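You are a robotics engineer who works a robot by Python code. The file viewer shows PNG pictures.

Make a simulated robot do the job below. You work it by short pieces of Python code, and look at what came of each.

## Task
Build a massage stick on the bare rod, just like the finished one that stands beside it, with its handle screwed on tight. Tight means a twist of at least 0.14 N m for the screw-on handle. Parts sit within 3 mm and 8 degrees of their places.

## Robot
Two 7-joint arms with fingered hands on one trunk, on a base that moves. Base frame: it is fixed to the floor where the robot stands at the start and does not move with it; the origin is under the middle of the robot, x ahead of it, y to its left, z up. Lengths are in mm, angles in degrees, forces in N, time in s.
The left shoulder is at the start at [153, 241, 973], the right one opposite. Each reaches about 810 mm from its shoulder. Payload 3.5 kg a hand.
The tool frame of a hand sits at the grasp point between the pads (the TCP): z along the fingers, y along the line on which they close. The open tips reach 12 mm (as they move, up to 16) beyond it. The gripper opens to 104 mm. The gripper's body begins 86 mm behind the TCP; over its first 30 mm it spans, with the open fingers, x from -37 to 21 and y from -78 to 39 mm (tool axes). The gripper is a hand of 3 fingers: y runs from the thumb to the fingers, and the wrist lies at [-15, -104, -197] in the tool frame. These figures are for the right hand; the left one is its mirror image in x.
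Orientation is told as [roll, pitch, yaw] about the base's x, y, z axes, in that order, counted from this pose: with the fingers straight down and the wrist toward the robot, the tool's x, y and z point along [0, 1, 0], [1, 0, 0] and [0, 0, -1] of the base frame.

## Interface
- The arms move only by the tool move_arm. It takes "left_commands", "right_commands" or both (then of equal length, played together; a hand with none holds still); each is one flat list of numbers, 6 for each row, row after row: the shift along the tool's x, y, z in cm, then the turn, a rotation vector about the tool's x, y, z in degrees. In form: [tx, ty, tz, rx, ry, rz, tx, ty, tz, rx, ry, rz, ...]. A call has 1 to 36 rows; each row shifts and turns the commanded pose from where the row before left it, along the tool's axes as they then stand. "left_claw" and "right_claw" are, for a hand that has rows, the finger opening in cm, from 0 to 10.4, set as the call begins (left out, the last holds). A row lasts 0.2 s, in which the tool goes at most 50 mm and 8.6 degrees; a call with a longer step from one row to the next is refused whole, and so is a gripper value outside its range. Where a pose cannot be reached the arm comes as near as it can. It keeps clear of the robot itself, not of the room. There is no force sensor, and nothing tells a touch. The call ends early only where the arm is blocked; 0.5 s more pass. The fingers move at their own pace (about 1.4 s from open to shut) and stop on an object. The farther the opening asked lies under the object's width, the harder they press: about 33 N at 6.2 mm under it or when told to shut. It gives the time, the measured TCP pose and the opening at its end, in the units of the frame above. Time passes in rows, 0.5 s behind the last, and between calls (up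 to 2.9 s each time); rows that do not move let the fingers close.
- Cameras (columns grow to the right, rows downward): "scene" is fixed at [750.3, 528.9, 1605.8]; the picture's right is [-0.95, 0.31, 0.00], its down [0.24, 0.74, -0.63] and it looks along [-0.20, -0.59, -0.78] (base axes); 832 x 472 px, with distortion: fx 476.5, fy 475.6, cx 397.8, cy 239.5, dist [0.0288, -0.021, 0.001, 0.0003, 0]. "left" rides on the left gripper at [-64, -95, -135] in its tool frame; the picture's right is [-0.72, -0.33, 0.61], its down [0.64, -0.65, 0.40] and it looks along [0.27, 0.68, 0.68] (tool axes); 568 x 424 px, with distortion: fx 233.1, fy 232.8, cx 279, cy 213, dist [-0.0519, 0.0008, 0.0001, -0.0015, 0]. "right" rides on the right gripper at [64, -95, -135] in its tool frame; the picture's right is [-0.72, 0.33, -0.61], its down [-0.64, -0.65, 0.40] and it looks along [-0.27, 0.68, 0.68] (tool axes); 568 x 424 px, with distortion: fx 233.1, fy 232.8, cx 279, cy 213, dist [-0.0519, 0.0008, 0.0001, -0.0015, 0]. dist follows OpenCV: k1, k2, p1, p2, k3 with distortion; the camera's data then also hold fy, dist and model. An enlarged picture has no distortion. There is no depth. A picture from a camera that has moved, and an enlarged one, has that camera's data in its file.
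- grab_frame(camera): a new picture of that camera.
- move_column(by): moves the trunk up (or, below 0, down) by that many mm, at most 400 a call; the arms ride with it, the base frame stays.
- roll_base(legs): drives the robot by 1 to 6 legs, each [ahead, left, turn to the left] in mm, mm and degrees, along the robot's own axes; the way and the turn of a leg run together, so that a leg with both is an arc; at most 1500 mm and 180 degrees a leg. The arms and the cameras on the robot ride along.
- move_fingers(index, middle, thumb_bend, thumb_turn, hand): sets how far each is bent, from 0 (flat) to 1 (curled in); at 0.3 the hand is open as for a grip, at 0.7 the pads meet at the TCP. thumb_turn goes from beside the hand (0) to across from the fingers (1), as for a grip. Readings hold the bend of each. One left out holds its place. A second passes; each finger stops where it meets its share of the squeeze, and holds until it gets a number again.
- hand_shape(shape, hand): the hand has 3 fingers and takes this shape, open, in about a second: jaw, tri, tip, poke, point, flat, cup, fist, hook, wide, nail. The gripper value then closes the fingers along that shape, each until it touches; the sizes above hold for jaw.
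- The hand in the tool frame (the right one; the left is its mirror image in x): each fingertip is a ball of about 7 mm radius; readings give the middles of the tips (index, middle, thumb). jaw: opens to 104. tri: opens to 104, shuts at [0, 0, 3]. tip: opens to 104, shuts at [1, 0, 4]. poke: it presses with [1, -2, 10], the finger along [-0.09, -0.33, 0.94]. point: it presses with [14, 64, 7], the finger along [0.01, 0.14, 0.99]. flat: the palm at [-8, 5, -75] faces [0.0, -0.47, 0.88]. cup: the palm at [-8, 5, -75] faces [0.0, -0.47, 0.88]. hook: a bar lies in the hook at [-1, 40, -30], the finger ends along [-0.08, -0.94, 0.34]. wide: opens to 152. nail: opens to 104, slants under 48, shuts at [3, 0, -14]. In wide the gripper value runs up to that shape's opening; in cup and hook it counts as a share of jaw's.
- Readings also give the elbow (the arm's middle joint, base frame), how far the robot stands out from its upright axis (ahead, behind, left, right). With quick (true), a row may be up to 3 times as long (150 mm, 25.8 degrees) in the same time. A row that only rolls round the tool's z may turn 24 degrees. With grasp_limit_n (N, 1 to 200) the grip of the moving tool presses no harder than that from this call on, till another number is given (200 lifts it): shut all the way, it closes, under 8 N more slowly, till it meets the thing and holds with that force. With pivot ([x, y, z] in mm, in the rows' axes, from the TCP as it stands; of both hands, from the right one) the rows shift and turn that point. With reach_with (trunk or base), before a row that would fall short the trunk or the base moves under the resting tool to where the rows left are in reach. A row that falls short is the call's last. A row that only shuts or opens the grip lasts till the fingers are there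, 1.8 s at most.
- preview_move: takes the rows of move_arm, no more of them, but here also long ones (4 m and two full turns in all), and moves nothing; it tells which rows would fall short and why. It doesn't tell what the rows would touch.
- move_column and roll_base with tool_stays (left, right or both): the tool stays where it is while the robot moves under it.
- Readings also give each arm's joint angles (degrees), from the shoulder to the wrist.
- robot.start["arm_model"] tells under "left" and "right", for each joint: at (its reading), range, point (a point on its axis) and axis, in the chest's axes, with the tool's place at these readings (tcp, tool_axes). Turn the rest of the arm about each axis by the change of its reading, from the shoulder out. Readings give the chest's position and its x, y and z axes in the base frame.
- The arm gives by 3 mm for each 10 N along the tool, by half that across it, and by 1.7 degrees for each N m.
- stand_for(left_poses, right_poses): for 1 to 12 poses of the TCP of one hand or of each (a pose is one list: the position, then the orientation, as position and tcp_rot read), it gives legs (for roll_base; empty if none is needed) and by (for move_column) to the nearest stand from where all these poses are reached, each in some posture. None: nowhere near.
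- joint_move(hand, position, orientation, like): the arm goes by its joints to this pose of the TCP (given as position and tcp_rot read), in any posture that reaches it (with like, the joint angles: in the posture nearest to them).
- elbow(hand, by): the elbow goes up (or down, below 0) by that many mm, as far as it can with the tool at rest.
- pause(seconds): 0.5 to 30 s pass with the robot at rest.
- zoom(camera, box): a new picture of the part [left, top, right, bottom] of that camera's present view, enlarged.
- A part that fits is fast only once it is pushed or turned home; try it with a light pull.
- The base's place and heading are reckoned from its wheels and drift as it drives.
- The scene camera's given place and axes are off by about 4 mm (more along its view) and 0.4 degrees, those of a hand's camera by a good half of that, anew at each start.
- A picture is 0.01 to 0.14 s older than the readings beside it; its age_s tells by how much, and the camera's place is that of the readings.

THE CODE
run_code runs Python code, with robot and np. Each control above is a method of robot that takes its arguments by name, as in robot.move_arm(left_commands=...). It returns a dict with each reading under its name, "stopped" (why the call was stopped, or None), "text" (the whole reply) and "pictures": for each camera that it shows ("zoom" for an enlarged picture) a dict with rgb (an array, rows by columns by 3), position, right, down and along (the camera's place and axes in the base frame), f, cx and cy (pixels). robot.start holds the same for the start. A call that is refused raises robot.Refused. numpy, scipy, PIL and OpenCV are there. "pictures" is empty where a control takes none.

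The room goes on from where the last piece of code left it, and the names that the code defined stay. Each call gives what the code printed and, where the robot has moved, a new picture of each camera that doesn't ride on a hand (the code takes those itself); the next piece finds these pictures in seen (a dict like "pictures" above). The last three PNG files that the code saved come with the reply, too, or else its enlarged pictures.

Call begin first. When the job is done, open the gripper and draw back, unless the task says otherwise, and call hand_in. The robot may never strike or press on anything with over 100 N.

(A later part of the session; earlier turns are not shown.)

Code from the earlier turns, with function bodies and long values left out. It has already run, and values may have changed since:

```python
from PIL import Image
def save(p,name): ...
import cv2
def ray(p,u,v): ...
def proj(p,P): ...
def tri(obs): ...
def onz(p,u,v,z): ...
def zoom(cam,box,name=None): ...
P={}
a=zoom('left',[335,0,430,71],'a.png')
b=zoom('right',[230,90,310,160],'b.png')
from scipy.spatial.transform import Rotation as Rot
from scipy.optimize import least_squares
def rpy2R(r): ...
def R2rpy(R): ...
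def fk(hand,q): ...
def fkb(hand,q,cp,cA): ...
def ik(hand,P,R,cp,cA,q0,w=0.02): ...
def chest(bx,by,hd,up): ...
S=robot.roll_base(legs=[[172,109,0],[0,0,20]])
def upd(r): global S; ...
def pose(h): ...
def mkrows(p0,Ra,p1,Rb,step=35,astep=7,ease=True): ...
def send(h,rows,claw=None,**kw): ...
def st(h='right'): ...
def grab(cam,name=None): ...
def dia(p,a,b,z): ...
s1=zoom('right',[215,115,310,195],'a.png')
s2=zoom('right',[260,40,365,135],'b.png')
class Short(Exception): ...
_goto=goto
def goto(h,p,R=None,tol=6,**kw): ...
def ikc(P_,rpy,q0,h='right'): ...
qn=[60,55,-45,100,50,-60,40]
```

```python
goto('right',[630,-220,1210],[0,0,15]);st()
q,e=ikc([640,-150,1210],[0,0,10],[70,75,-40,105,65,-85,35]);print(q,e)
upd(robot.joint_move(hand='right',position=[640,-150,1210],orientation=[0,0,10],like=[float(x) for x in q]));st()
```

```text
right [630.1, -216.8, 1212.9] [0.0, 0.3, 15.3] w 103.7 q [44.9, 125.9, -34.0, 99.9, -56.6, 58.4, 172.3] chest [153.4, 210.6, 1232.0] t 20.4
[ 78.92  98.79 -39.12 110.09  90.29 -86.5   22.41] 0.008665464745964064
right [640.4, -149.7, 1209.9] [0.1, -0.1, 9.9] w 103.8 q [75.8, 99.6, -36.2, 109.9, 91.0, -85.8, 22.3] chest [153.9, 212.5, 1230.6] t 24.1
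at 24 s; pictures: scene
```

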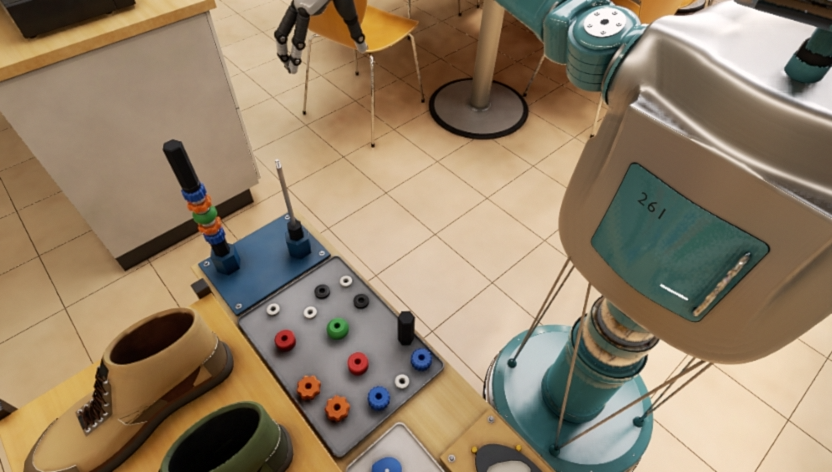

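```python
CAM={'right':dict(pos=np.array([64,-95,-135.]),A=np.array([[-0.72,0.33,-0.61],[-0.64,-0.65,0.40],[-0.27,0.68,0.68]])),
     'left':dict(pos=np.array([-64,-95,-135.]),A=np.array([[-0.72,-0.33,0.61],[0.64,-0.65,0.40],[0.27,0.68,0.68]]))}
# refine nominal mount from a picture
for h in ['left','right']:
    g=grab(h);p,R=pose(h)
    CAM[h]['pos']=R.T@(np.array(g['position'])-p);CAM[h]['A']=np.array([R.T@g[k] for k in ('right','down','along')]);print(CAM[h])
HD=g['dist'];SC=robot.start['pictures']['scene']
def camnow(h):
    if h=='scene': return SC
    p,R=pose(h);A=CAM[h]['A']
    return dict(position=p+R@CAM[h]['pos'],right=R@A[0],down=R@A[1],along=R@A[2],f=233.1,fy=232.8,cx=279,cy=213,dist=HD)
def zat(cam,X,mag=6,name=None):
    c=camnow(cam);u,v=proj(c,X)[0];W,H=(832,472) if cam=='scene' else (568,424)
    w,h=W/mag,H/mag
    l=int(np.clip(u-w/2,0,W-w));t=int(np.clip(v-h/2,0,H-h))
    p=zoom(cam,[l,t,l+round(w),t+round(h)],name)
    if cam!='scene': p['tcp'],p['R']=pose(cam)
    return p
def mosaic(ims,name,cols=3,scale=1):
    ims=[i['rgb'] if isinstance(i,dict) else i for i in ims]
    H=max(i.shape[0] for i in ims);W=max(i.shape[1] for i in ims);rows=(len(ims)+cols-1)//cols
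    M=np.zeros((H*rows,W*cols,3),np.uint8)
    for k,i in enumerate(ims): M[k//cols*H:k//cols*H+i.shape[0],k%cols*W:k%cols*W+i.shape[1]]=i
    if scale!=1: M=cv2.resize(M,None,fx=scale,fy=scale,interpolation=cv2.INTER_AREA if scale<1 else cv2.INTER_CUBIC)
    Image.fromarray(M).save(name)
ROD=np.array([754,-145,1034.])
V=[]
goto('right',[754,-145,1100],[0,0,10]);st()
for pp,y in [([754,-145,1060],10),([754,-145,1060],-35),([754,-145,1060],55),([754,-145,1120],10),([760,-205,1060],10),([700,-190,1040],10)]:
    goto('right',pp,[0,0,y],step=20);upd(robot.pause(seconds=0.5));st()
    V.append(zat('right',ROD));print(proj(V[-1],ROD))
mosaic(V,'a.png')
```

```text
{'pos': array([ -66.31,  -94.04, -135.22]), 'A': array([[-0.72, -0.33,  0.61],
       [ 0.64, -0.65,  0.4 ],
       [ 0.27,  0.68,  0.68]])}
{'pos': array([  63.54,  -94.9 , -135.66]), 'A': array([[-0.72,  0.32, -0.61],
       [-0.64, -0.65,  0.4 ],
       [-0.27,  0.68,  0.68]])}
right [751.9, -146.1, 1098.7] [0.1, 0.0, 9.9] w 103.8 q [66.3, 84.8, -44.7, 93.1, 77.8, -70.1, 17.0] chest [154.0, 212.5, 1230.6] t 25.6
right [755.0, -143.6, 1061.6] [-0.2, 0.1, 10.1] w 103.8 q [61.6, 85.9, -47.4, 94.4, 76.9, -62.9, 18.7] chest [153.9, 212.5, 1230.6] t 26.9
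[[303.34 203.28]]
right [753.9, -145.6, 1059.7] [-0.1, 0.2, -34.9] w 103.8 q [66.0, 76.2, -49.2, 99.6, 49.6, -91.0, 70.4] chest [153.3, 210.2, 1232.5] t 29.2
[[296.81 221.13]]
right [755.0, -146.0, 1060.4] [-0.3, -0.3, 55.3] w 103.8 q [64.0, 76.1, -41.9, 69.4, 104.0, -76.9, -47.4] chest [153.2, 210.1, 1232.5] t 32.8
[[310.15 215.58]]
right [753.3, -143.7, 1120.0] [-0.1, 0.1, 9.8] w 103.8 q [67.3, 82.7, -41.2, 92.2, 76.4, -74.8, 16.5] chest [153.3, 210.1, 1232.5] t 35.0
[[298.22 212.06]]
right [759.7, -206.1, 1059.1] [-0.1, 0.2, 9.8] w 103.8 q [57.8, 88.7, -45.9, 84.6, 85.0, -58.9, 5.9] chest [153.3, 210.2, 1232.5] t 37.0
[[292.7  220.67]]
right [700.5, -190.2, 1039.1] [0.2, -0.2, 10.4] w 103.8 q [55.2, 103.0, -55.3, 102.6, 88.1, -46.3, 15.2] chest [153.3, 212.4, 1227.1] t 38.6
[[294.15 208.3 ]]
at 39 s; pictures: scene, a.png
```

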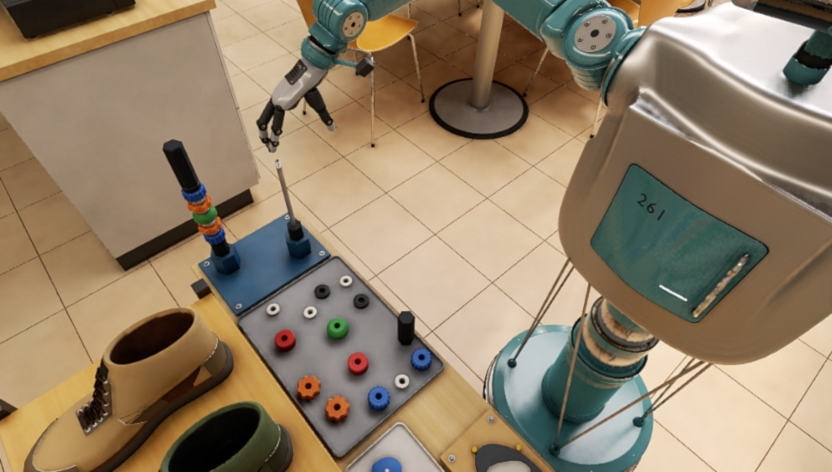

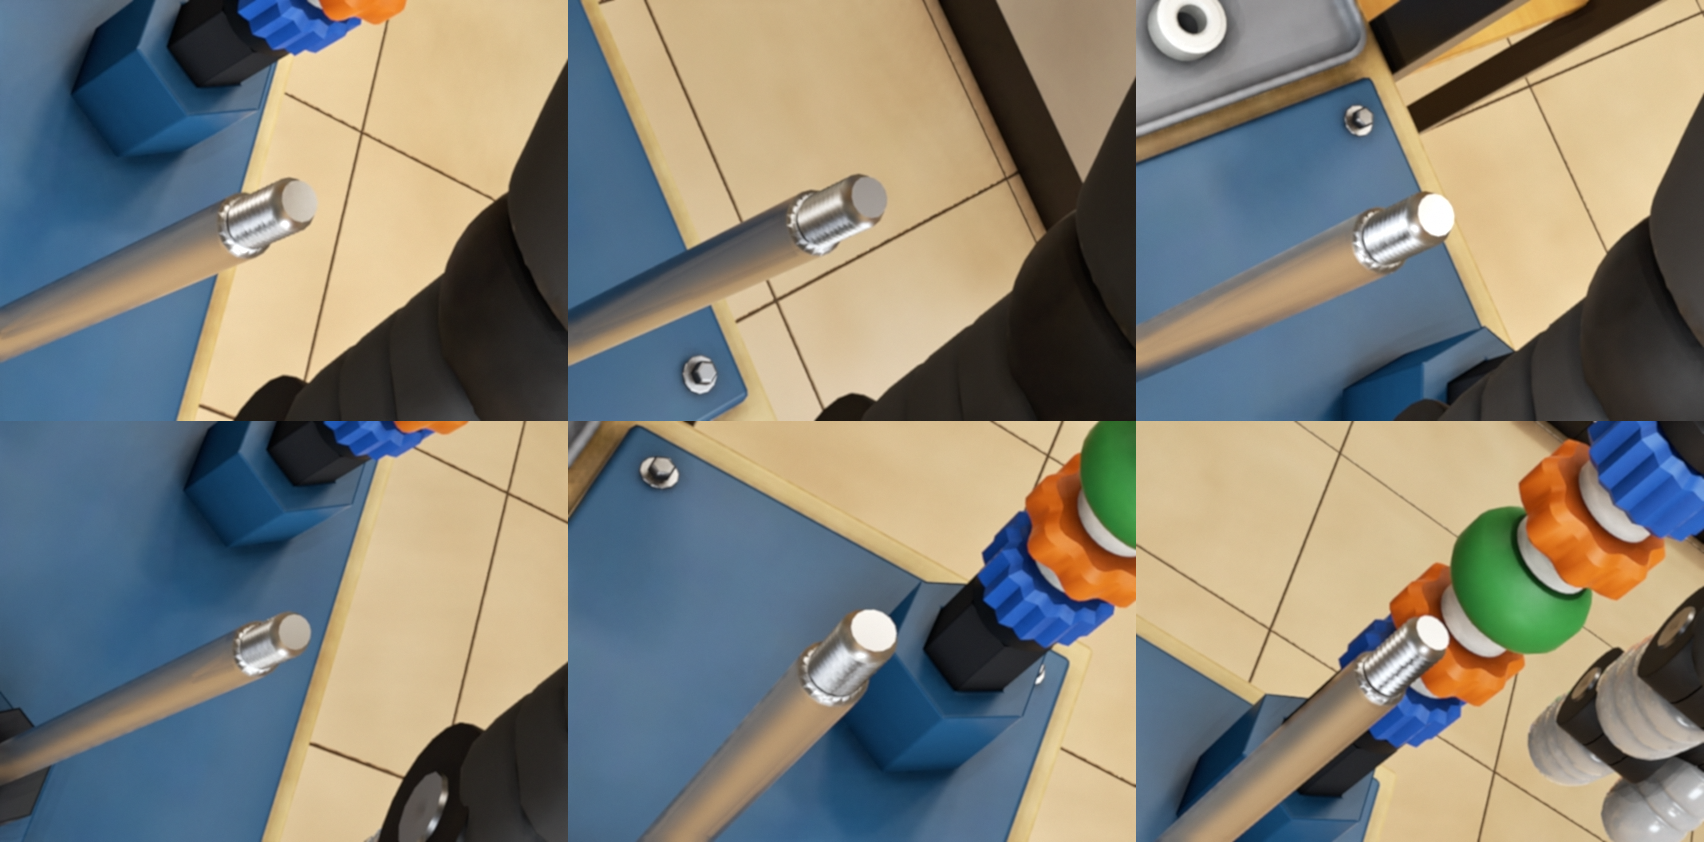

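```python
uv=[(299,201),(302,199),(300,215),(295,211),(306,210),(296,213)]
for v in V: print(v['R'].T@(v['position']-v['tcp']),(v['R'].T@v['along']).round(4),v['f'])
X,e=tri([(v,*u) for v,u in zip(V,uv)]);print(X,e)
def corr(p,x):
    # x: camera shift (camera axes) and turn
    A=np.array([p['right'],p['down'],p['along']]).T
    q=dict(p);q['position']=np.array(p['position'])+A@x[:3];B=A@Rot.from_rotvec(np.radians(x[3:6])).as_matrix()
    q['right'],q['down'],q['along']=B.T
    return q
def f(x):
    return np.r_[np.concatenate([proj(corr(v,x[3:]),x[:3])[0]-u for v,u in zip(V,uv)])/2,x[3:6]/2,x[6:]/0.25]
s=least_squares(f,np.r_[X,np.zeros(6)]);print(s.x,s.fun*2)
for i in range(4):
    r=robot.pause(seconds=0.5);print(r['right_position'],r['right_tcp_rot'],r['chest position'])
```

```text
[  63.65  -95.57 -132.96] [-0.27  0.68  0.68] 1359.9
[  65.21  -94.9  -135.28] [-0.27  0.69  0.68] 1359.9
[  65.18  -95.64 -133.15] [-0.27  0.69  0.68] 1359.9
[  64.05  -95.08 -134.15] [-0.27  0.68  0.68] 1341.4
[  64.55  -94.11 -134.99] [-0.27  0.69  0.68] 1358.0
[  63.96  -96.16 -134.61] [-0.27  0.68  0.68] 1371.3
[ 755.3  -145.14 1032.9 ] [0.8, 2.4, 2.0, 1.0, 1.6, 0.6]
[ 754.02 -147.99 1033.35    0.41    3.96   -2.09    0.44    0.29   -0.55] [ 4.4  -3.18 -1.35  2.05 -1.64  1.1   2.27 -3.86 -4.39  5.06  1.66 -1.86  0.41  3.96 -2.09  3.54  2.34 -4.41]
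[700.6, -190.2, 1039.2] [0.2, -0.3, 10.4] [153.3, 212.4, 1227.1]
[700.5, -190.1, 1039.1] [0.2, -0.2, 10.4] [153.3, 212.4, 1227.1]
[700.5, -190.2, 1039.1] [0.2, -0.2, 10.4] [153.3, 212.4, 1227.1]
[700.5, -190.2, 1039.1] [0.2, -0.2, 10.4] [153.3, 212.4, 1227.1]
at 41 s; pictures: scene
```

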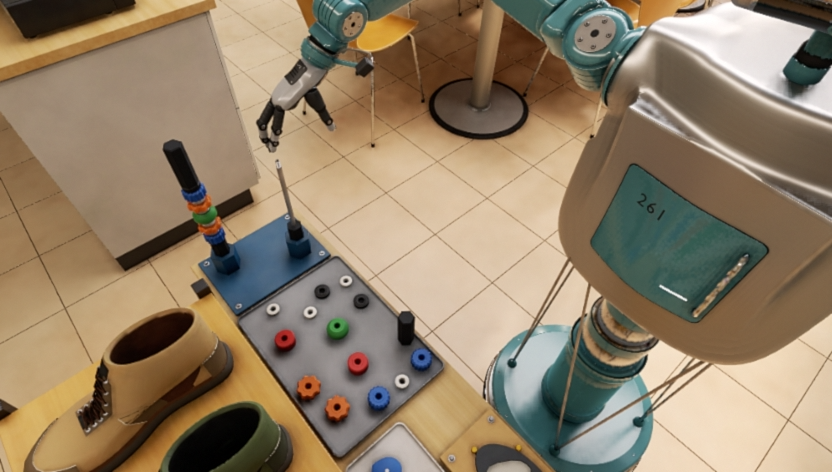

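```python
goto('right',[700,-190,1070],[0,0,10]);goto('right',[754,-147,1060],[0,0,10],step=20)
box=None;T=[]
ref=zat('right',ROD);c=camnow('right');u,v=proj(c,ROD)[0];box=[u-47,v-35,u+48,v+36]
def shiftof(a,b,uv,h=35):
    ga=cv2.cvtColor(a['rgb'],cv2.COLOR_RGB2GRAY);gb=cv2.cvtColor(b['rgb'],cv2.COLOR_RGB2GRAY)
    u,v=map(int,uv);t=ga[v-h:v+h,u-h:u+h];m=cv2.matchTemplate(gb,t,cv2.TM_CCOEFF_NORMED);_,mx,_,(x,y)=cv2.minMaxLoc(m)
    dx=(m[y,x-1]-m[y,x+1])/(2*(m[y,x-1]-2*m[y,x]+m[y,x+1]));dy=(m[y-1,x]-m[y+1,x])/(2*(m[y-1,x]-2*m[y,x]+m[y+1,x]))
    return np.array([x+dx+h-u,y+dy+h-v]),mx
ref=zoom('right',box)
for d in [[1,0,0],[-1,0,0],[0,1,0],[0,-1,0],[0,0,-1],[0,0,-3],[0,0,0]]:
    d=np.array(d+[0,0,0.]);send('right',[d,0*d,-d,0*d])
    z=zoom('right',box)
    print(d[:3],S['right_position'],S['right_tcp_rot'],z['position'],z['along'].round(4)*100,shiftof(ref,z,(285,210))[0],proj(z,ROD)[0]-proj(ref,ROD)[0],S['right_joint angles'])
```

```text
[1. 0. 0.] [754.2, -145.4, 1060.7] [0.3, 0.2, 9.7] [ 649.8  -98.1 1195.8] [ 71.77 -14.47 -68.11] [0.98 0.58] [2.94 2.67] [61.6, 86.2, -48.2, 94.1, 77.5, -62.1, 18.7]
[-1.  0.  0.] [752.8, -144.7, 1059.4] [0.3, 0.2, 9.7] [ 649.2  -98.8 1195.7] [ 71.9  -14.39 -67.99] [ 2.78 -4.11] [ 1.37 -1.39] [61.3, 86.4, -48.0, 94.4, 77.4, -62.0, 18.9]
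[0. 1. 0.] [752.3, -144.9, 1060.3] [0.3, 0.0, 9.8] [ 649.1  -99.7 1196.3] [ 71.93 -14.46 -67.95] [-3.16  0.34] [-6.05 -5.62] [61.2, 86.4, -47.7, 94.4, 77.4, -62.1, 18.8]
[ 0. -1.  0.] [755.1, -145.5, 1060.6] [0.3, 0.1, 9.7] [ 650.9  -98.4 1197.4] [ 71.8  -14.44 -68.09] [0.54 1.14] [-8.88 10.08] [61.0, 86.1, -47.3, 94.0, 77.4, -62.3, 18.7]
[ 0.  0. -1.] [753.2, -146.1, 1061.1] [0.2, 0.1, 9.9] [ 650.2 -100.6 1196.6] [ 71.85 -14.56 -68.01] [-5.78 -1.23] [-15.71  -6.43] [60.8, 86.2, -47.2, 94.1, 77.5, -62.2, 18.5]
[ 0.  0. -3.] [755.0, -146.1, 1060.4] [0.2, 0.1, 9.9] [ 650.9  -99.2 1196.2] [ 71.77 -14.56 -68.1 ] [-5.84  2.88] [-8.77  2.31] [60.2, 86.0, -46.5, 93.9, 77.3, -62.3, 18.5]
[0. 0. 0.] [755.2, -145.7, 1060.4] [0.2, 0.1, 9.9] [ 651.   -98.9 1196.2] [ 71.78 -14.5  -68.1 ] [-2.47  4.84] [-7.38  4.86] [60.2, 85.9, -46.5, 93.8, 77.3, -62.3, 18.5]
at 50 s; pictures: scene, 085_zoom.png, 087_zoom.png, 089_zoom.png
```

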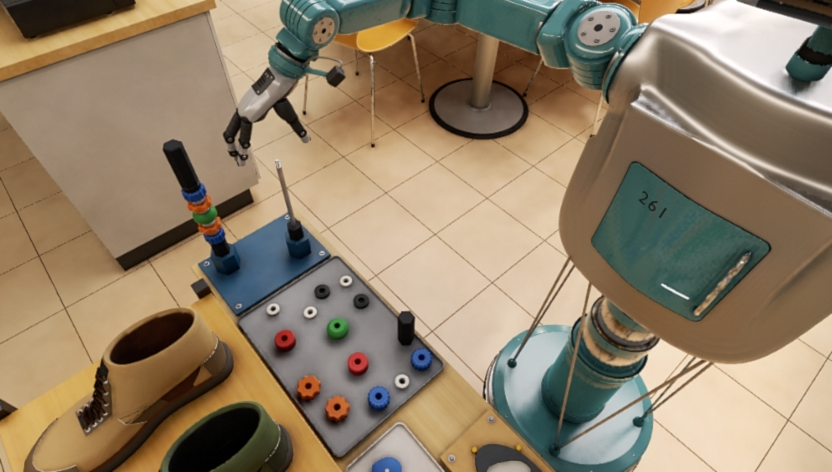

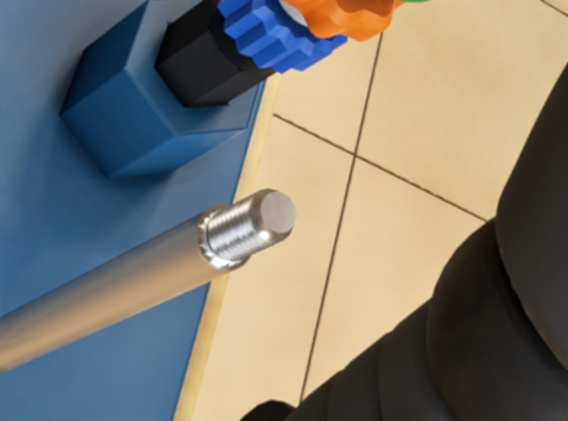

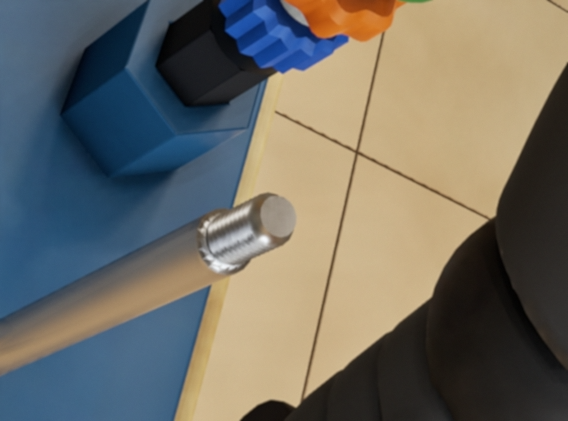

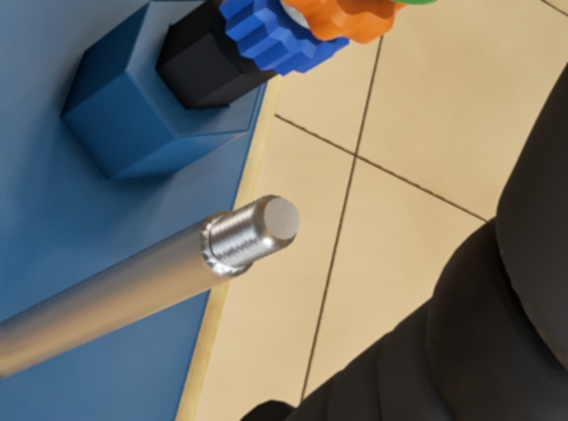

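```python
CMD={'right':[np.array([754.0,-145.5,1060.4]),rpy2R([0.26,0.13,9.8])],'left':list(pose('left'))}
LOG=[]
def go(p,R=None,h='right',step=35,astep=7,claw=None,hold=0,tol=5,**kw):
    p=np.array(p,float);p0,Ra=CMD[h]
    if R is None: R=Ra
    elif np.ndim(R)==1: R=rpy2R(R)
    rows=mkrows(p0,Ra,p,R,step,astep)+[np.zeros(6)]*hold
    r=send(h,rows,claw,**kw)
    CMD[h]=[p,R]
    pm,Rm=pose(h);e=pm-p;er=np.degrees(Rot.from_matrix(Rm@R.T).as_rotvec())
    LOG.append(np.r_[p,e,er])
    if r.get('stopped') or np.linalg.norm(e)>tol or np.linalg.norm(er)>3:
        print(r['text']);raise Short(f'off by {e} {er}')
    return r
def claw(w,n=1,h='right',**kw):
    return send(h,[np.zeros(6)]*n,claw=w/10,**kw)
def tips(h='right'): print(S[h+'_shape'],S[h+'_width'],S[h+'_fingertips'],S[h+'_bend'])
go([700,-60,1100],[0,0,20]);go([690,0,950])
ims=[]
for shp in ['jaw','tri','nail']:
    upd(robot.hand_shape(shape=shp,hand='right'));tips()
    for w in [55,45,35,24]:
        claw(w);tips()
    ims.append(zat('right',CMD['right'][0],3));ims.append(zat('scene',CMD['right'][0]+[0,0,20],6))
upd(robot.hand_shape(shape='jaw',hand='right'))
mosaic(ims,'a.png',2)
print(np.array(LOG))
```

```text
jaw 103.8 [[5.9, 58.0, 2.5], [-10.7, 58.9, 3.5], [-0.4, -58.8, 1.7]] [0.3, 0.3, 0.3, 0.97]
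jaw 52.9 [[6.0, 34.0, 3.4], [-11.6, 34.4, 4.2], [0.3, -33.5, 2.1]] [0.5, 0.49, 0.5, 1.0]
jaw 44.0 [[6.3, 30.4, 4.2], [-11.1, 30.0, 4.1], [0.0, -29.8, 3.1]] [0.52, 0.53, 0.53, 1.0]
jaw 31.5 [[6.6, 19.8, 3.2], [-10.4, 23.3, 2.5], [0.1, -19.1, 1.8]] [0.6, 0.58, 0.59, 1.0]
jaw 21.2 [[5.7, 19.2, 3.9], [-10.8, 19.1, 4.0], [0.0, -19.0, 3.5]] [0.61, 0.61, 0.62, 1.0]
tri 97.6 [[9.0, 58.7, 3.0], [-8.9, 57.6, 3.9], [0.0, -59.1, 2.3]] [0.31, 0.31, 0.33, 0.97]
tri 52.1 [[9.1, 34.2, 3.5], [-9.0, 33.5, 4.4], [-1.0, -33.1, 3.5]] [0.5, 0.5, 0.5, 1.0]
tri 43.8 [[9.0, 29.3, 4.0], [-9.4, 30.6, 3.5], [0.4, -30.4, 3.3]] [0.53, 0.52, 0.54, 1.0]
tri 33.8 [[8.6, 23.5, 4.1], [-9.1, 23.5, 4.1], [0.4, -24.1, 3.0]] [0.57, 0.57, 0.57, 1.0]
tri 23.0 [[8.0, 14.0, 3.6], [-8.9, 15.3, 2.0], [0.6, -12.5, 0.7]] [0.66, 0.65, 0.63, 1.0]
nail 92.3 [[0.6, 57.6, 0.9], [-8.8, -2.8, -43.0], [0.3, -57.6, 1.5]] [0.31, 0.9, 0.34, 0.98]
nail 57.6 [[0.2, 30.9, -5.0], [-8.7, -4.0, -49.1], [0.3, -30.1, -11.0]] [0.56, 0.94, 0.41, 1.0]
nail 43.7 [[1.3, 28.1, -13.3], [-9.2, -3.2, -47.6], [0.5, -29.7, -15.2]] [0.62, 0.93, 0.4, 1.0]
nail 35.0 [[2.7, 23.3, -14.5], [-9.2, -3.2, -47.6], [1.4, -25.7, -14.5]] [0.69, 0.93, 0.48, 1.0]
nail 22.7 [[1.7, 19.2, -13.0], [-9.2, -3.2, -47.6], [1.8, -18.7, -14.3]] [0.71, 0.93, 0.5, 1.0]
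[[ 700.    -60.   1100.     -0.8    -0.5     0.2    -0.09   -0.03    0.1 ]
 [ 690.      0.    950.     -0.1    -1.4    -1.      0.      0.      0.1 ]]
at 71 s; pictures: scene, a.png
```

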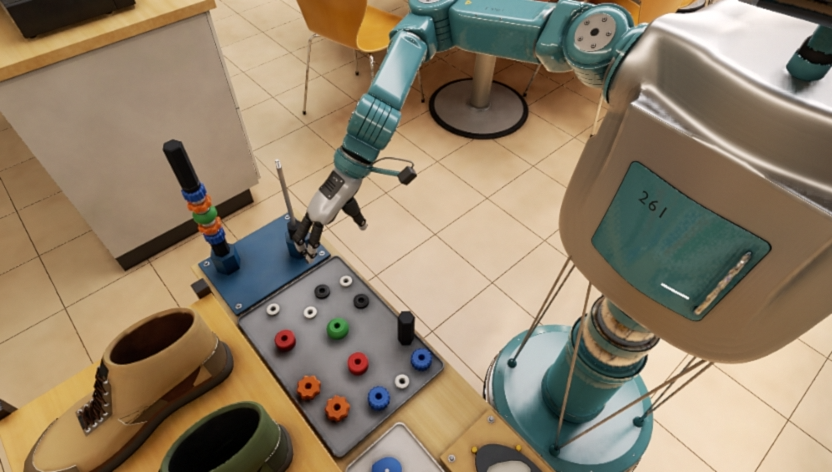

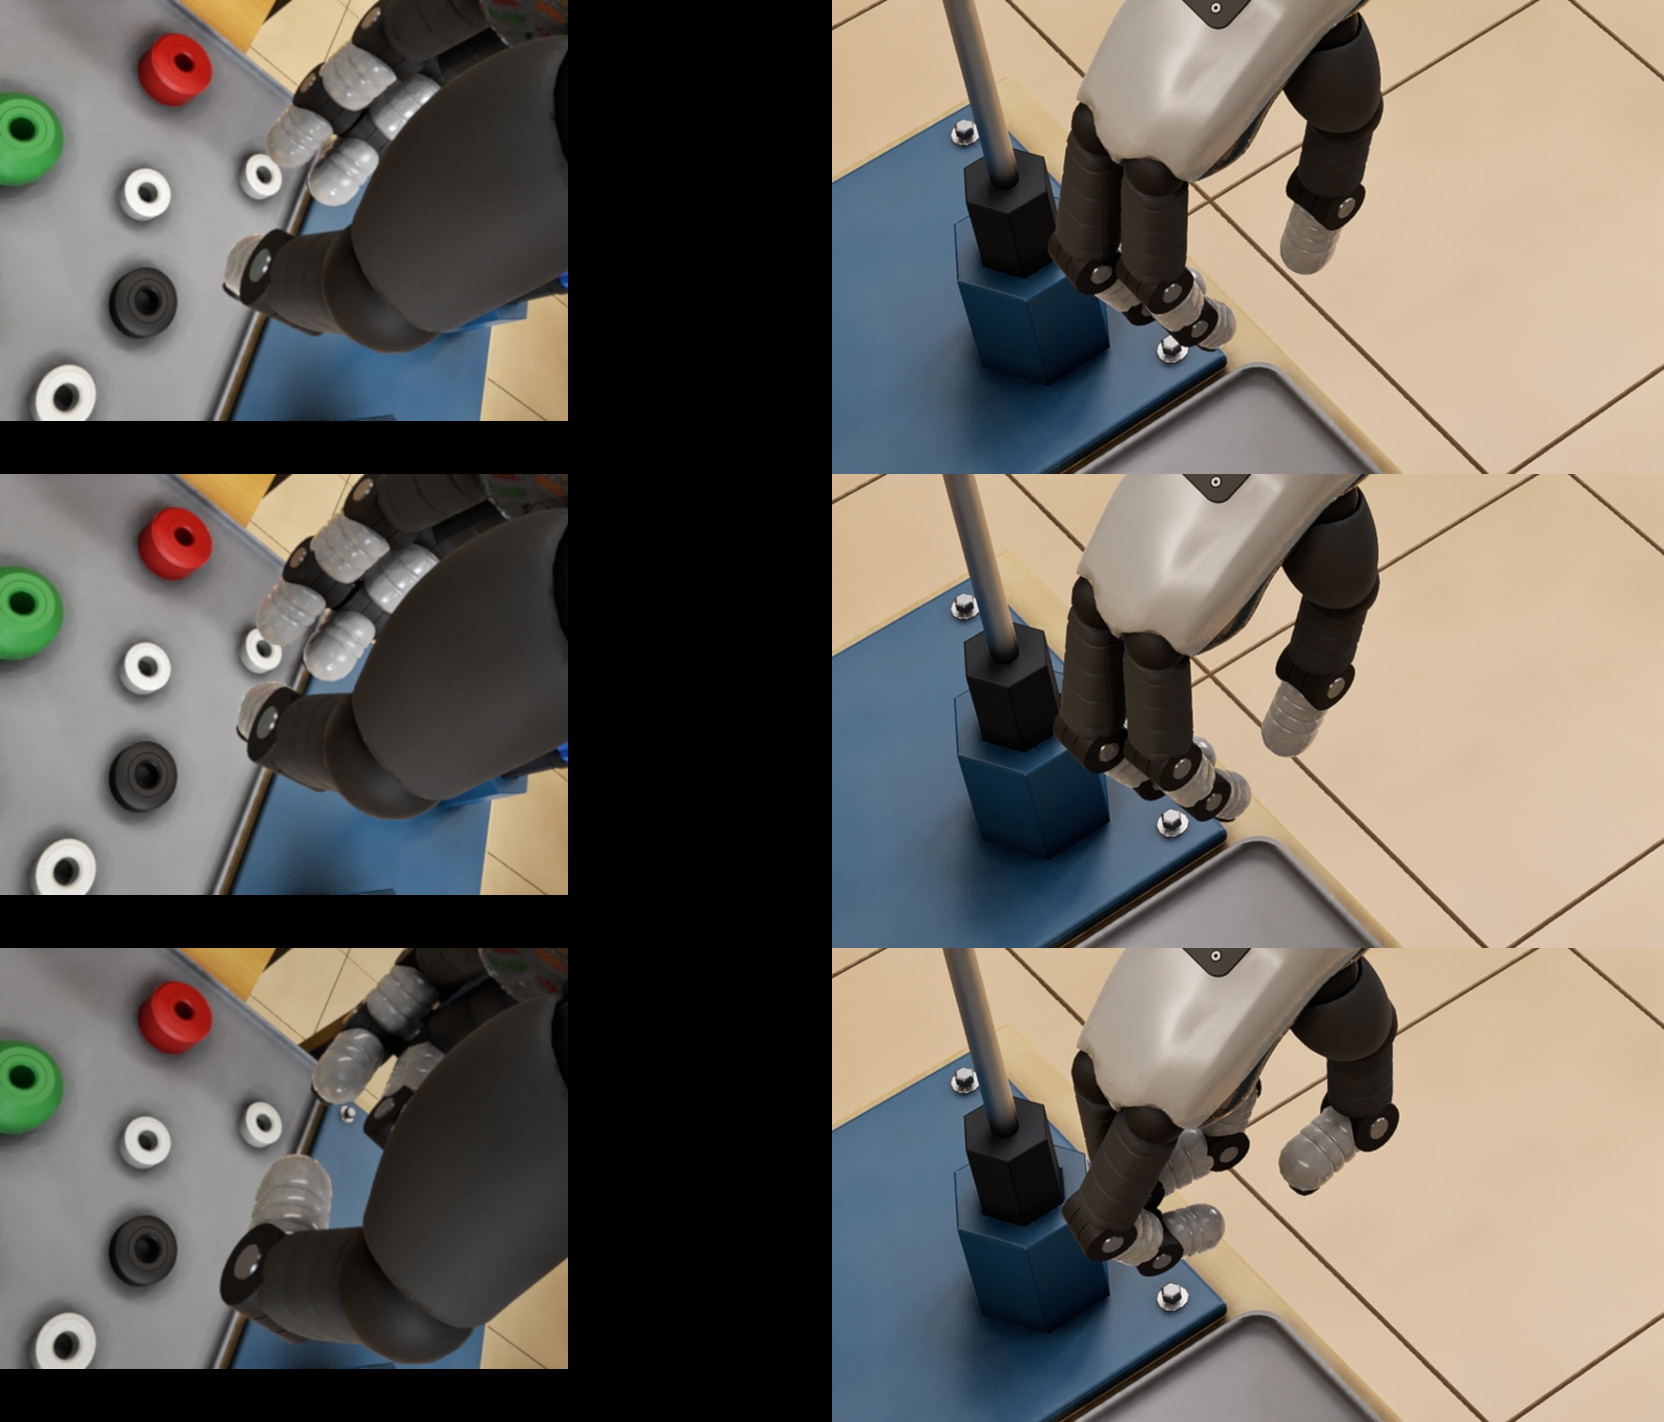

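```python
CAM['right']['pos']=np.array([64,-95,-135.])
As=np.mean([[v['R'].T@v[k] for k in ('right','down','along')] for v in V],0);U_,_,Vt=np.linalg.svd(As);CAM['right']['A']=U_@Vt
MX=np.zeros(6)
def setcam(p,x=None):
    x=MX if x is None else x
    q=dict(p);t,R=p['tcp'],p['R'];A=Rot.from_rotvec(np.radians(x[3:])).as_matrix()@CAM['right']['A'].T
    q['position']=t+R@(CAM['right']['pos']+x[:3]);q['right'],q['down'],q['along']=(R@A).T
    return q
def look(X,mag=6,name=None):
    t,R=CMD['right'];c=setcam(dict(tcp=t,R=R,f=233.1,fy=232.8,cx=279,cy=213,dist=HD))
    u,v=proj(c,X)[0];W,H=568,424;w,h=W/mag,H/mag
    l=int(np.clip(u-w/2,0,W-w));tt=int(np.clip(v-h/2,0,H-h))
    p=zoom('right',[l,tt,l+round(w),tt+round(h)],name);p['tcp'],p['R']=t.copy(),R.copy();p['meas']=pose('right')
    return setcam(p)
def ortho(p,X,half=25,res=0.125,ax=None):
    n=int(2*half/res);g=(np.arange(n)-(n-1)/2)*res
    ex,ey=(np.array([0,-1.,0]),np.array([-1.,0,0])) if ax is None else ax   # right=-y, down=-x
    G=np.array(X)+g[None,:,None]*ex+g[:,None,None]*ey
    uv=proj(p,G.reshape(-1,3)).reshape(n,n,2).astype(np.float32)
    return cv2.remap(p['rgb'],uv[...,0],uv[...,1],cv2.INTER_CUBIC)
upd(robot.hand_shape(shape='tri',hand='right'))
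C=np.array([745,0,780.])
W=[]
for dp,rp in [([0,0,70],[0,0,20]),([0,0,70],[0,0,-20]),([0,0,70],[0,0,60]),([0,0,130],[0,0,20]),([-40,-20,70],[0,-20,20]),([0,0,80],[-20,0,20]),([0,0,80],[15,0,20]),([0,0,50],[0,0,20])]:
    go(C+dp,rp,step=25,hold=1)
    W.append({k:look(P[k]) for k in ['w2','k1','k2','w3']})
mosaic([ortho(w[k],P[k],20,0.2) for k in ['w2','k1','k2','w3'] for w in W],'a.png',8)
print(np.array(LOG)[-8:]);st()
```

```text
[[745.     0.   850.    -1.5    0.8   -0.9    0.09   0.03   0.  ]
 [745.     0.   850.    -0.4   -0.3    1.    -0.19   0.07   0.2 ]
 [745.     0.   850.    -0.7   -0.     1.1   -0.19  -0.12   0.3 ]
 [745.     0.   910.    -1.5   -0.6    0.4    0.07  -0.19   0.6 ]
 [705.   -20.   850.    -2.4   -0.5   -0.6   -0.16   0.16   0.37]
 [745.     0.   860.    -2.    -0.7   -0.4   -0.01   0.32   0.4 ]
 [745.     0.   860.    -0.9   -0.4    0.5   -0.26   0.12   0.2 ]
 [745.     0.   830.    -1.9    0.     0.1   -0.28  -0.1   -0.  ]]
right [743.1, 0.0, 830.1] [-0.3, 0.0, 20.0] w 99.8 q [46.1, 63.3, -61.5, 90.7, 46.0, -40.9, 37.3] chest [152.1, 210.5, 1232.6] t 85.8
at 86 s; pictures: scene, a.png
```

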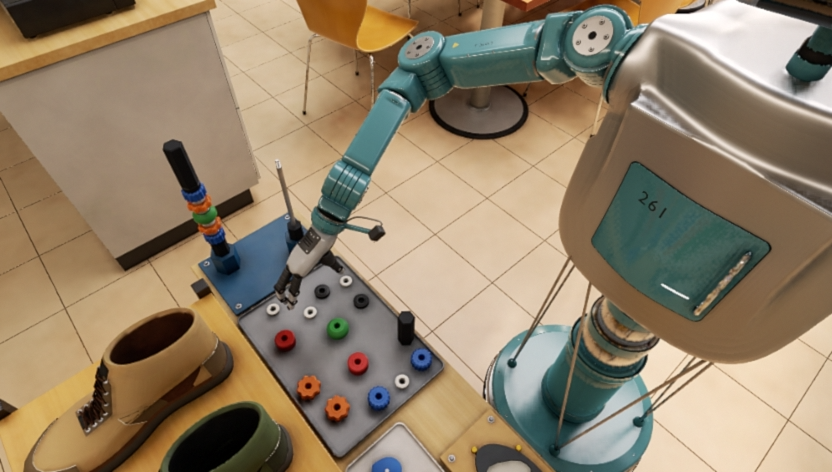

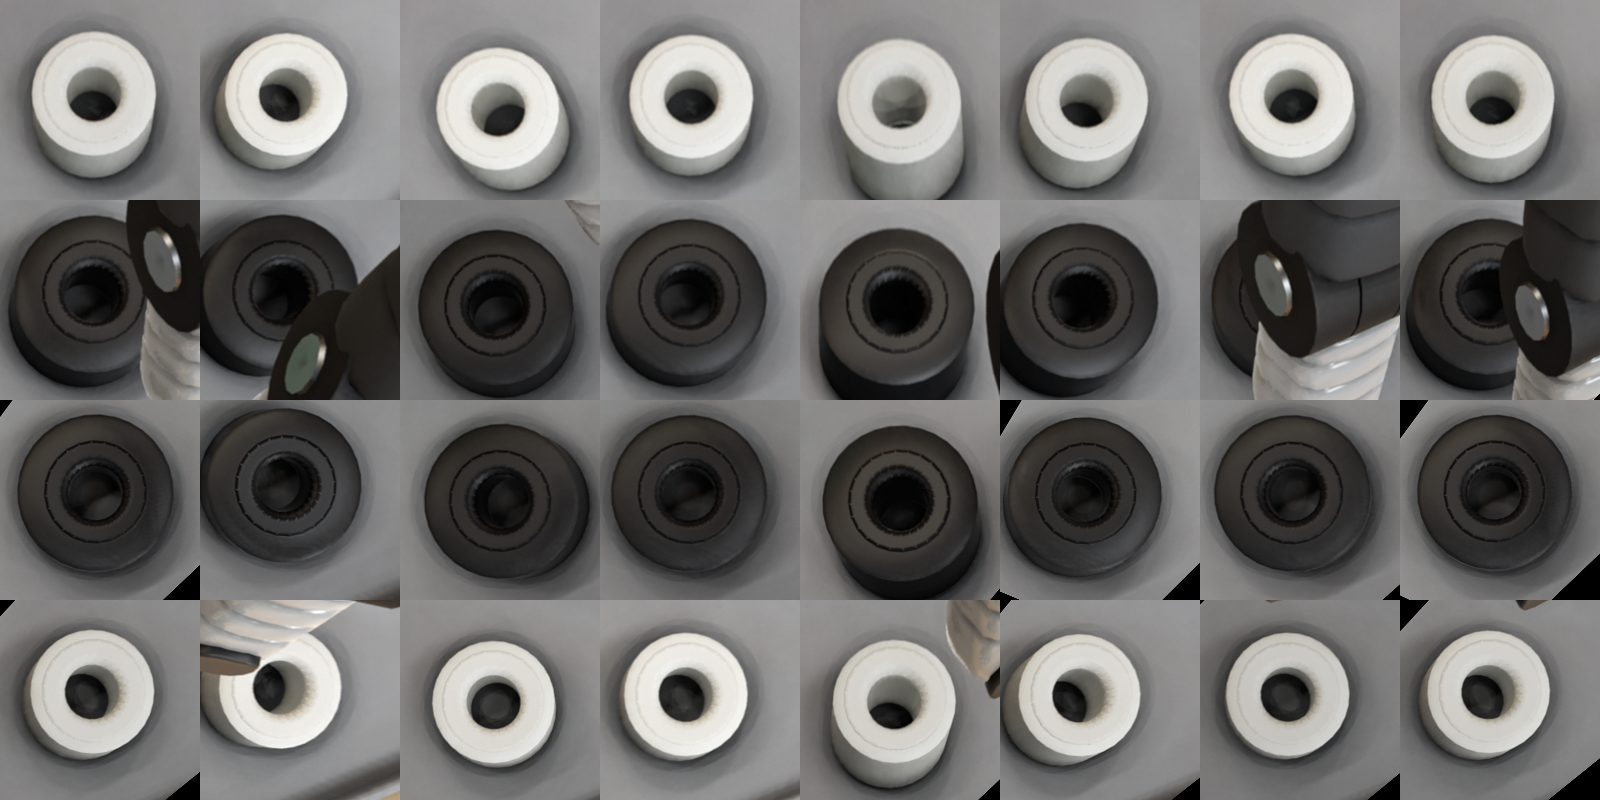

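```python
from scipy.ndimage import map_coordinates,gaussian_filter
def circfit(p,X,r,kind,search=4,res=0.1,show=None,dr=0.6):
    # kind: 'out' bright inside, 'in' dark inside, 'line' dark groove
    half=r+search+3;im=ortho(p,X,half,res);g=gaussian_filter(im.astype(float).mean(2),1.2);g=np.log(g+12);n=g.shape[0];c0=(n-1)/2
    th=np.linspace(0,2*np.pi,90,endpoint=False);cs,sn=np.cos(th),np.sin(th)
    def val(cx,cy,rr):
        f=lambda q:map_coordinates(g,[c0+(cy[...,None]+q*sn)/res,c0+(cx[...,None]+q*cs)/res],order=1,mode='nearest')
        if kind=='out': v=f(rr-.25)-f(rr+.25)
        elif kind=='in': v=f(rr+.25)-f(rr-.25)
        else: v=np.minimum(f(rr+.5),f(rr-.5))-f(rr)
        return np.clip(v,-0.05,0.12 if kind!='line' else 0.08).mean(-1)
    best=(-9,)
    gx,gy=np.meshgrid(np.arange(-search,search+.01,.2),np.arange(-search,search+.01,.2))
    for rr in np.arange(r-dr,r+dr+.01,.15):
        v=val(gx,gy,rr);i=np.argmax(v)
        if v.flat[i]>best[0]: best=(v.flat[i],gx.flat[i],gy.flat[i],rr)
    from scipy.optimize import minimize
    s=minimize(lambda x:-val(np.array(x[0]),np.array(x[1]),x[2]),best[1:],method='Nelder-Mead',options=dict(initial_simplex=np.array(best[1:])+np.r_[np.zeros((1,3)),np.eye(3)*.1],xatol=.01))
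    cx,cy,rr=s.x
    Xn=np.array(X)+np.array([-cy,-cx,0])
    im=im.copy();cv2.circle(im,(int(round((c0+cx/res)*16)),int(round((c0+cy/res)*16))),int(rr/res*16),(255,0,0),1,cv2.LINE_AA,4)
    return Xn,rr,-s.fun,im
obs=[];ims=[]
for k in ['w2','k1','k2','w3']:
    for i,w in enumerate(W):
        if (k,i) in [('k1',6),('k1',7)]: continue
        Xn,rr,sc,im=circfit(w[k],P[k],12.4 if k[0]=='w' else 11.0,'out' if k[0]=='w' else 'line',search=5)
        obs.append((k,i,w[k],proj(w[k],Xn)[0]));ims.append(cv2.resize(im,(200,200),interpolation=cv2.INTER_AREA));print(k,i,Xn-P[k],round(rr,2),round(sc,3))
mosaic(ims,'a.png',8)
```

```text
w2 0 [1.2 1.2 0. ] 12.1 0.12
w2 1 [1.  2.8 0. ] 11.95 0.12
w2 2 [-1.8  0.4  0. ] 12.1 0.12
w2 3 [0.6 1.8 0. ] 12.1 0.12
w2 4 [-0.2 -0.   0. ] 12.25 0.12
w2 5 [0.  2.8 0. ] 12.1 0.12
w2 6 [1.  1.6 0. ] 12.25 0.12
w2 7 [0.6 1.4 0. ] 12.1 0.12
k1 0 [1.67 1.21 0.  ] 10.08 0.065
k1 1 [1.47 2.86 0.  ] 10.37 0.01
k1 2 [-0.99  0.14  0.  ] 10.53 0.009
k1 3 [0.98 2.98 0.  ] 10.72 0.008
k1 4 [-1.14  0.87  0.  ] 10.52 0.01
k1 5 [0.19 2.59 0.  ] 10.54 0.006
k2 0 [1.37 0.3  0.  ] 10.47 0.023
k2 1 [3.46 3.25 0.  ] 10.34 0.015
k2 2 [-0.84 -0.13  0.  ] 10.42 0.008
k2 3 [1.99 1.6  0.  ] 10.56 0.014
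k2 4 [-0.49  0.61  0.  ] 10.39 0.008
k2 5 [0.84 3.42 0.  ] 10.44 0.011
k2 6 [0.84 1.16 0.  ] 10.6 0.013
k2 7 [1.59 0.5  0.  ] 10.34 0.022
w3 0 [1.6 1.6 0. ] 12.1 0.12
w3 1 [2.17 3.81 0.  ] 12.03 0.095
w3 2 [-0.4  1.2  0. ] 11.95 0.12
w3 3 [1.2 2.8 0. ] 12.1 0.12
w3 4 [-0.2  1.   0. ] 12.1 0.12
w3 5 [1. 4. 0.] 11.95 0.12
w3 6 [1.2 2.4 0. ] 12.1 0.12
w3 7 [1.6 2.2 0. ] 11.95 0.12
at 86 s; pictures: a.png
```

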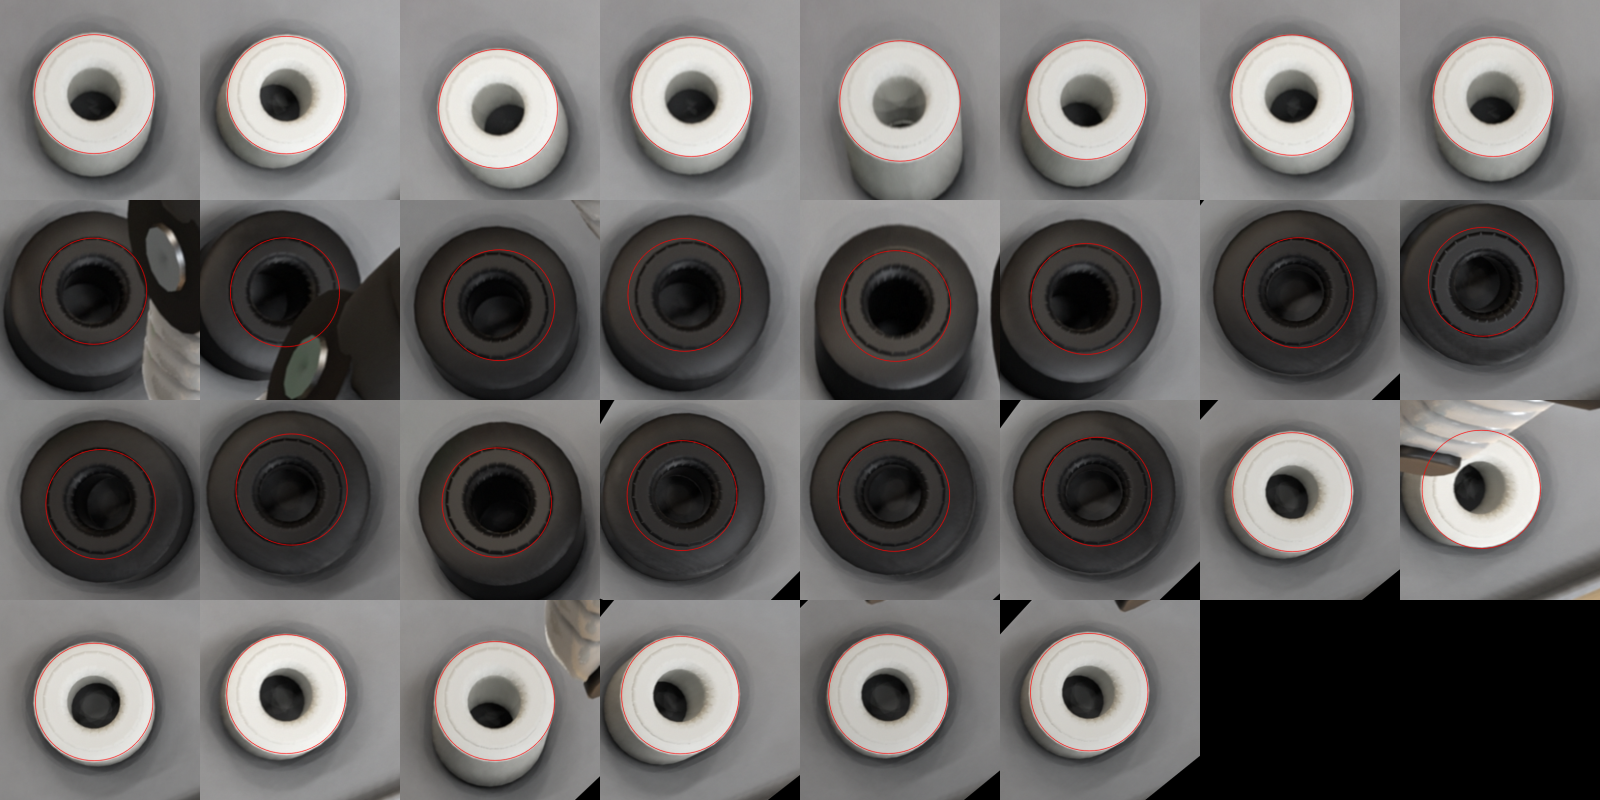

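```python
from scipy.optimize import minimize
def circfit(p,X,r,kind,search=4,res=0.1,dr=0.45,arc=None):
    half=r+search+3;im=ortho(p,X,half,res);g=gaussian_filter(im.astype(float).mean(2),1.2);g=np.log(g+12);n=g.shape[0];c0=(n-1)/2
    th=np.linspace(0,2*np.pi,90,endpoint=False) if arc is None else np.radians(np.linspace(arc[0],arc[1],60))
    cs,sn=np.cos(th),np.sin(th)
    def val(cx,cy,rr):
        f=lambda q:map_coordinates(g,[c0+(cy[...,None]+q*sn)/res,c0+(cx[...,None]+q*cs)/res],order=1,mode='nearest')
        if kind=='out': v=f(rr-.2)-f(rr+.2)
        elif kind=='in': v=f(rr+.2)-f(rr-.2)
        else: v=np.minimum(f(rr+.5),f(rr-.5))-f(rr)
        v=np.maximum(v,-0.02);return (v/(np.abs(v)+0.12)).mean(-1)
    best=(-9,)
    gx,gy=np.meshgrid(np.arange(-search,search+.01,.2),np.arange(-search,search+.01,.2))
    for rr in np.arange(r-dr,r+dr+.01,.15):
        v=val(gx,gy,rr);i=np.argmax(v)
        if v.flat[i]>best[0]: best=(v.flat[i],gx.flat[i],gy.flat[i],rr)
    s=minimize(lambda x:-val(np.array(x[0]),np.array(x[1]),x[2]),best[1:],method='Nelder-Mead',options=dict(initial_simplex=np.array(best[1:])+np.r_[np.zeros((1,3)),np.eye(3)*.1],xatol=.01))
    cx,cy,rr=s.x
    Xn=np.array(X)+np.array([-cy,-cx,0])
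    im=im.copy();cv2.circle(im,(int(round((c0+cx/res)*16)),int(round((c0+cy/res)*16))),int(rr/res*16),(255,0,0),1,cv2.LINE_AA,4)
    return Xn,rr,-s.fun,im
obs=[];keys=['w2','k1','k2','w3'];rad={}
for k in keys:
    for i,w in enumerate(W):
        if (k,i) in [('k1',6),('k1',7)]: continue
        Xn,rr,sc,im=circfit(w[k],P[k],12.3 if k[0]=='w' else 10.0,'out' if k[0]=='w' else 'line',search=5)
        obs.append((k,i,w[k],proj(w[k],Xn)[0]));rad.setdefault(k,[]).append((round(rr,2),round(sc,2)))
print(rad)
def f(x):
    o=[]
    for k,i,p,u in obs:
        q=dict(p);d=x[18+6*i:24+6*i];q['tcp']=p['tcp']+d[:3];q['R']=Rot.from_rotvec(np.radians(d[3:])).as_matrix()@p['R']
        o.append((proj(setcam(q,x[:6]),x[6+3*keys.index(k):9+3*keys.index(k)])[0]-u)/0.7)
    return np.r_[np.concatenate(o),x[:3]/2.5,x[3:6]/0.3,(x[18:].reshape(-1,6)/[.4,.4,.4,.12,.12,.12]).ravel()]
s=least_squares(f,np.r_[np.zeros(6),np.concatenate([P[k] for k in keys]),np.zeros(48)])
cov=np.linalg.inv(s.jac.T@s.jac)
print(s.x[:6],np.sqrt(np.diag(cov))[:18]);print(s.x[6:18].reshape(-1,3));print(s.x[18:].reshape(-1,6));print(s.fun[:60]*.7)
```

```text
{'w2': [(np.float64(12.41), np.float64(0.75)), (np.float64(12.25), np.float64(0.77)), (np.float64(12.26), np.float64(0.73)), (np.float64(12.37), np.float64(0.75)), (np.float64(12.41), np.float64(0.68)), (np.float64(12.28), np.float64(0.74)), (np.float64(12.41), np.float64(0.75)), (np.float64(12.31), np.float64(0.75))], 'k1': [(np.float64(10.07), np.float64(0.65)), (np.float64(9.94), np.float64(0.56)), (np.float64(9.94), np.float64(0.79)), (np.float64(10.02), np.float64(0.76)), (np.float64(9.97), np.float64(0.69)), (np.float64(9.94), np.float64(0.74))], 'k2': [(np.float64(10.02), np.float64(0.79)), (np.float64(9.88), np.float64(0.81)), (np.float64(9.94), np.float64(0.79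)), (np.float64(9.99), np.float64(0.78)), (np.float64(9.99), np.float64(0.82)), (np.float64(9.9), np.float64(0.79)), (np.float64(10.02), np.float64(0.8)), (np.float64(9.91), np.float64(0.78))], 'w3': [(np.float64(12.38), np.float64(0.82)), (np.float64(12.18), np.float64(0.6)), (np.float64(12.25), np.float64(0.8)), (np.float64(12.35), np.float64(0.81)), (np.float64(12.29), np.float64(0.76)), (np.float64(12.2), np.float64(0.8)), (np.float64(12.35), np.float64(0.83)), (np.float64(12.26), np.float64(0.81))]}
[-1.32 -1.24 -0.5   0.06 -0.05 -0.16] [0.87 0.97 1.3  0.17 0.17 0.24 0.47 0.45 0.89 0.45 0.45 0.86 0.66 0.57 0.85 0.59 0.54 0.85]
[[766.64  19.85 775.85]
 [733.44 -22.27 776.43]
 [663.03  25.21 776.37]
 [680.56 -30.82 775.42]]
[[-0.2   0.44 -1.07  0.07  0.03 -0.15]
 [ 0.26 -0.52  0.75 -0.04 -0.07 -0.02]
 [ 0.38 -0.21  0.69  0.01 -0.08 -0.04]
 [ 0.1  -0.12  0.12 -0.02 -0.03  0.17]
 [-0.05  0.76 -0.29  0.04  0.05  0.12]
 [-0.26 -0.23  0.14 -0.06  0.05  0.04]
 [ 0.27 -0.38 -0.31 -0.07  0.    0.05]
 [-0.49  0.26 -0.04  0.03  0.04 -0.13]]
[-0.25  0.52  0.65 -0.49  0.67 -0.28 -0.02 -0.39 -0.52 -0.01 -0.14  0.1  -0.39  0.44  0.   -0.03 -0.39  0.27  0.03  0.18  0.2   0.33 -0.14 -0.39
  0.01 -0.13  0.24 -0.09  0.4  -0.12 -0.23  0.52  0.   -0.08  0.19  0.52  0.04  0.18 -0.16 -0.04  0.12 -0.18  0.03 -0.34 -0.34 -0.47  0.05 -0.46
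 -0.38 -0.01  0.05  0.14  0.03 -0.25  0.12  0.16  0.33 -0.03 -0.22  0.4 ]
at 86 s; pictures: none, as the robot has not moved
```

```python
MX=s.x[:6].copy()
PC={k:s.x[6+3*i:9+3*i].copy() for i,k in enumerate(keys)}
def bright(im,g=0.5): 
    im=im['rgb'] if isinstance(im,dict) else im
    return (255*np.clip(im/255.*1.6,0,1)**g).astype(np.uint8)
def crop(p,u,v,w=100,h=75,sc=3):
    im=p['rgb'] if isinstance(p,dict) else p
    M=np.array([[sc,0,-(u-w)*sc+(sc-1)/2],[0,sc,-(v-h)*sc+(sc-1)/2]],float)
    return cv2.warpAffine(im,M,(2*w*sc,2*h*sc),flags=cv2.INTER_CUBIC)
mosaic([bright(crop(s1,150,315)),bright(crop(s2,225,295)),bright(crop(a,212,265)),bright(crop(b,325,165))],'a.png',2)
```

```text
at 86 s; pictures: a.png
```

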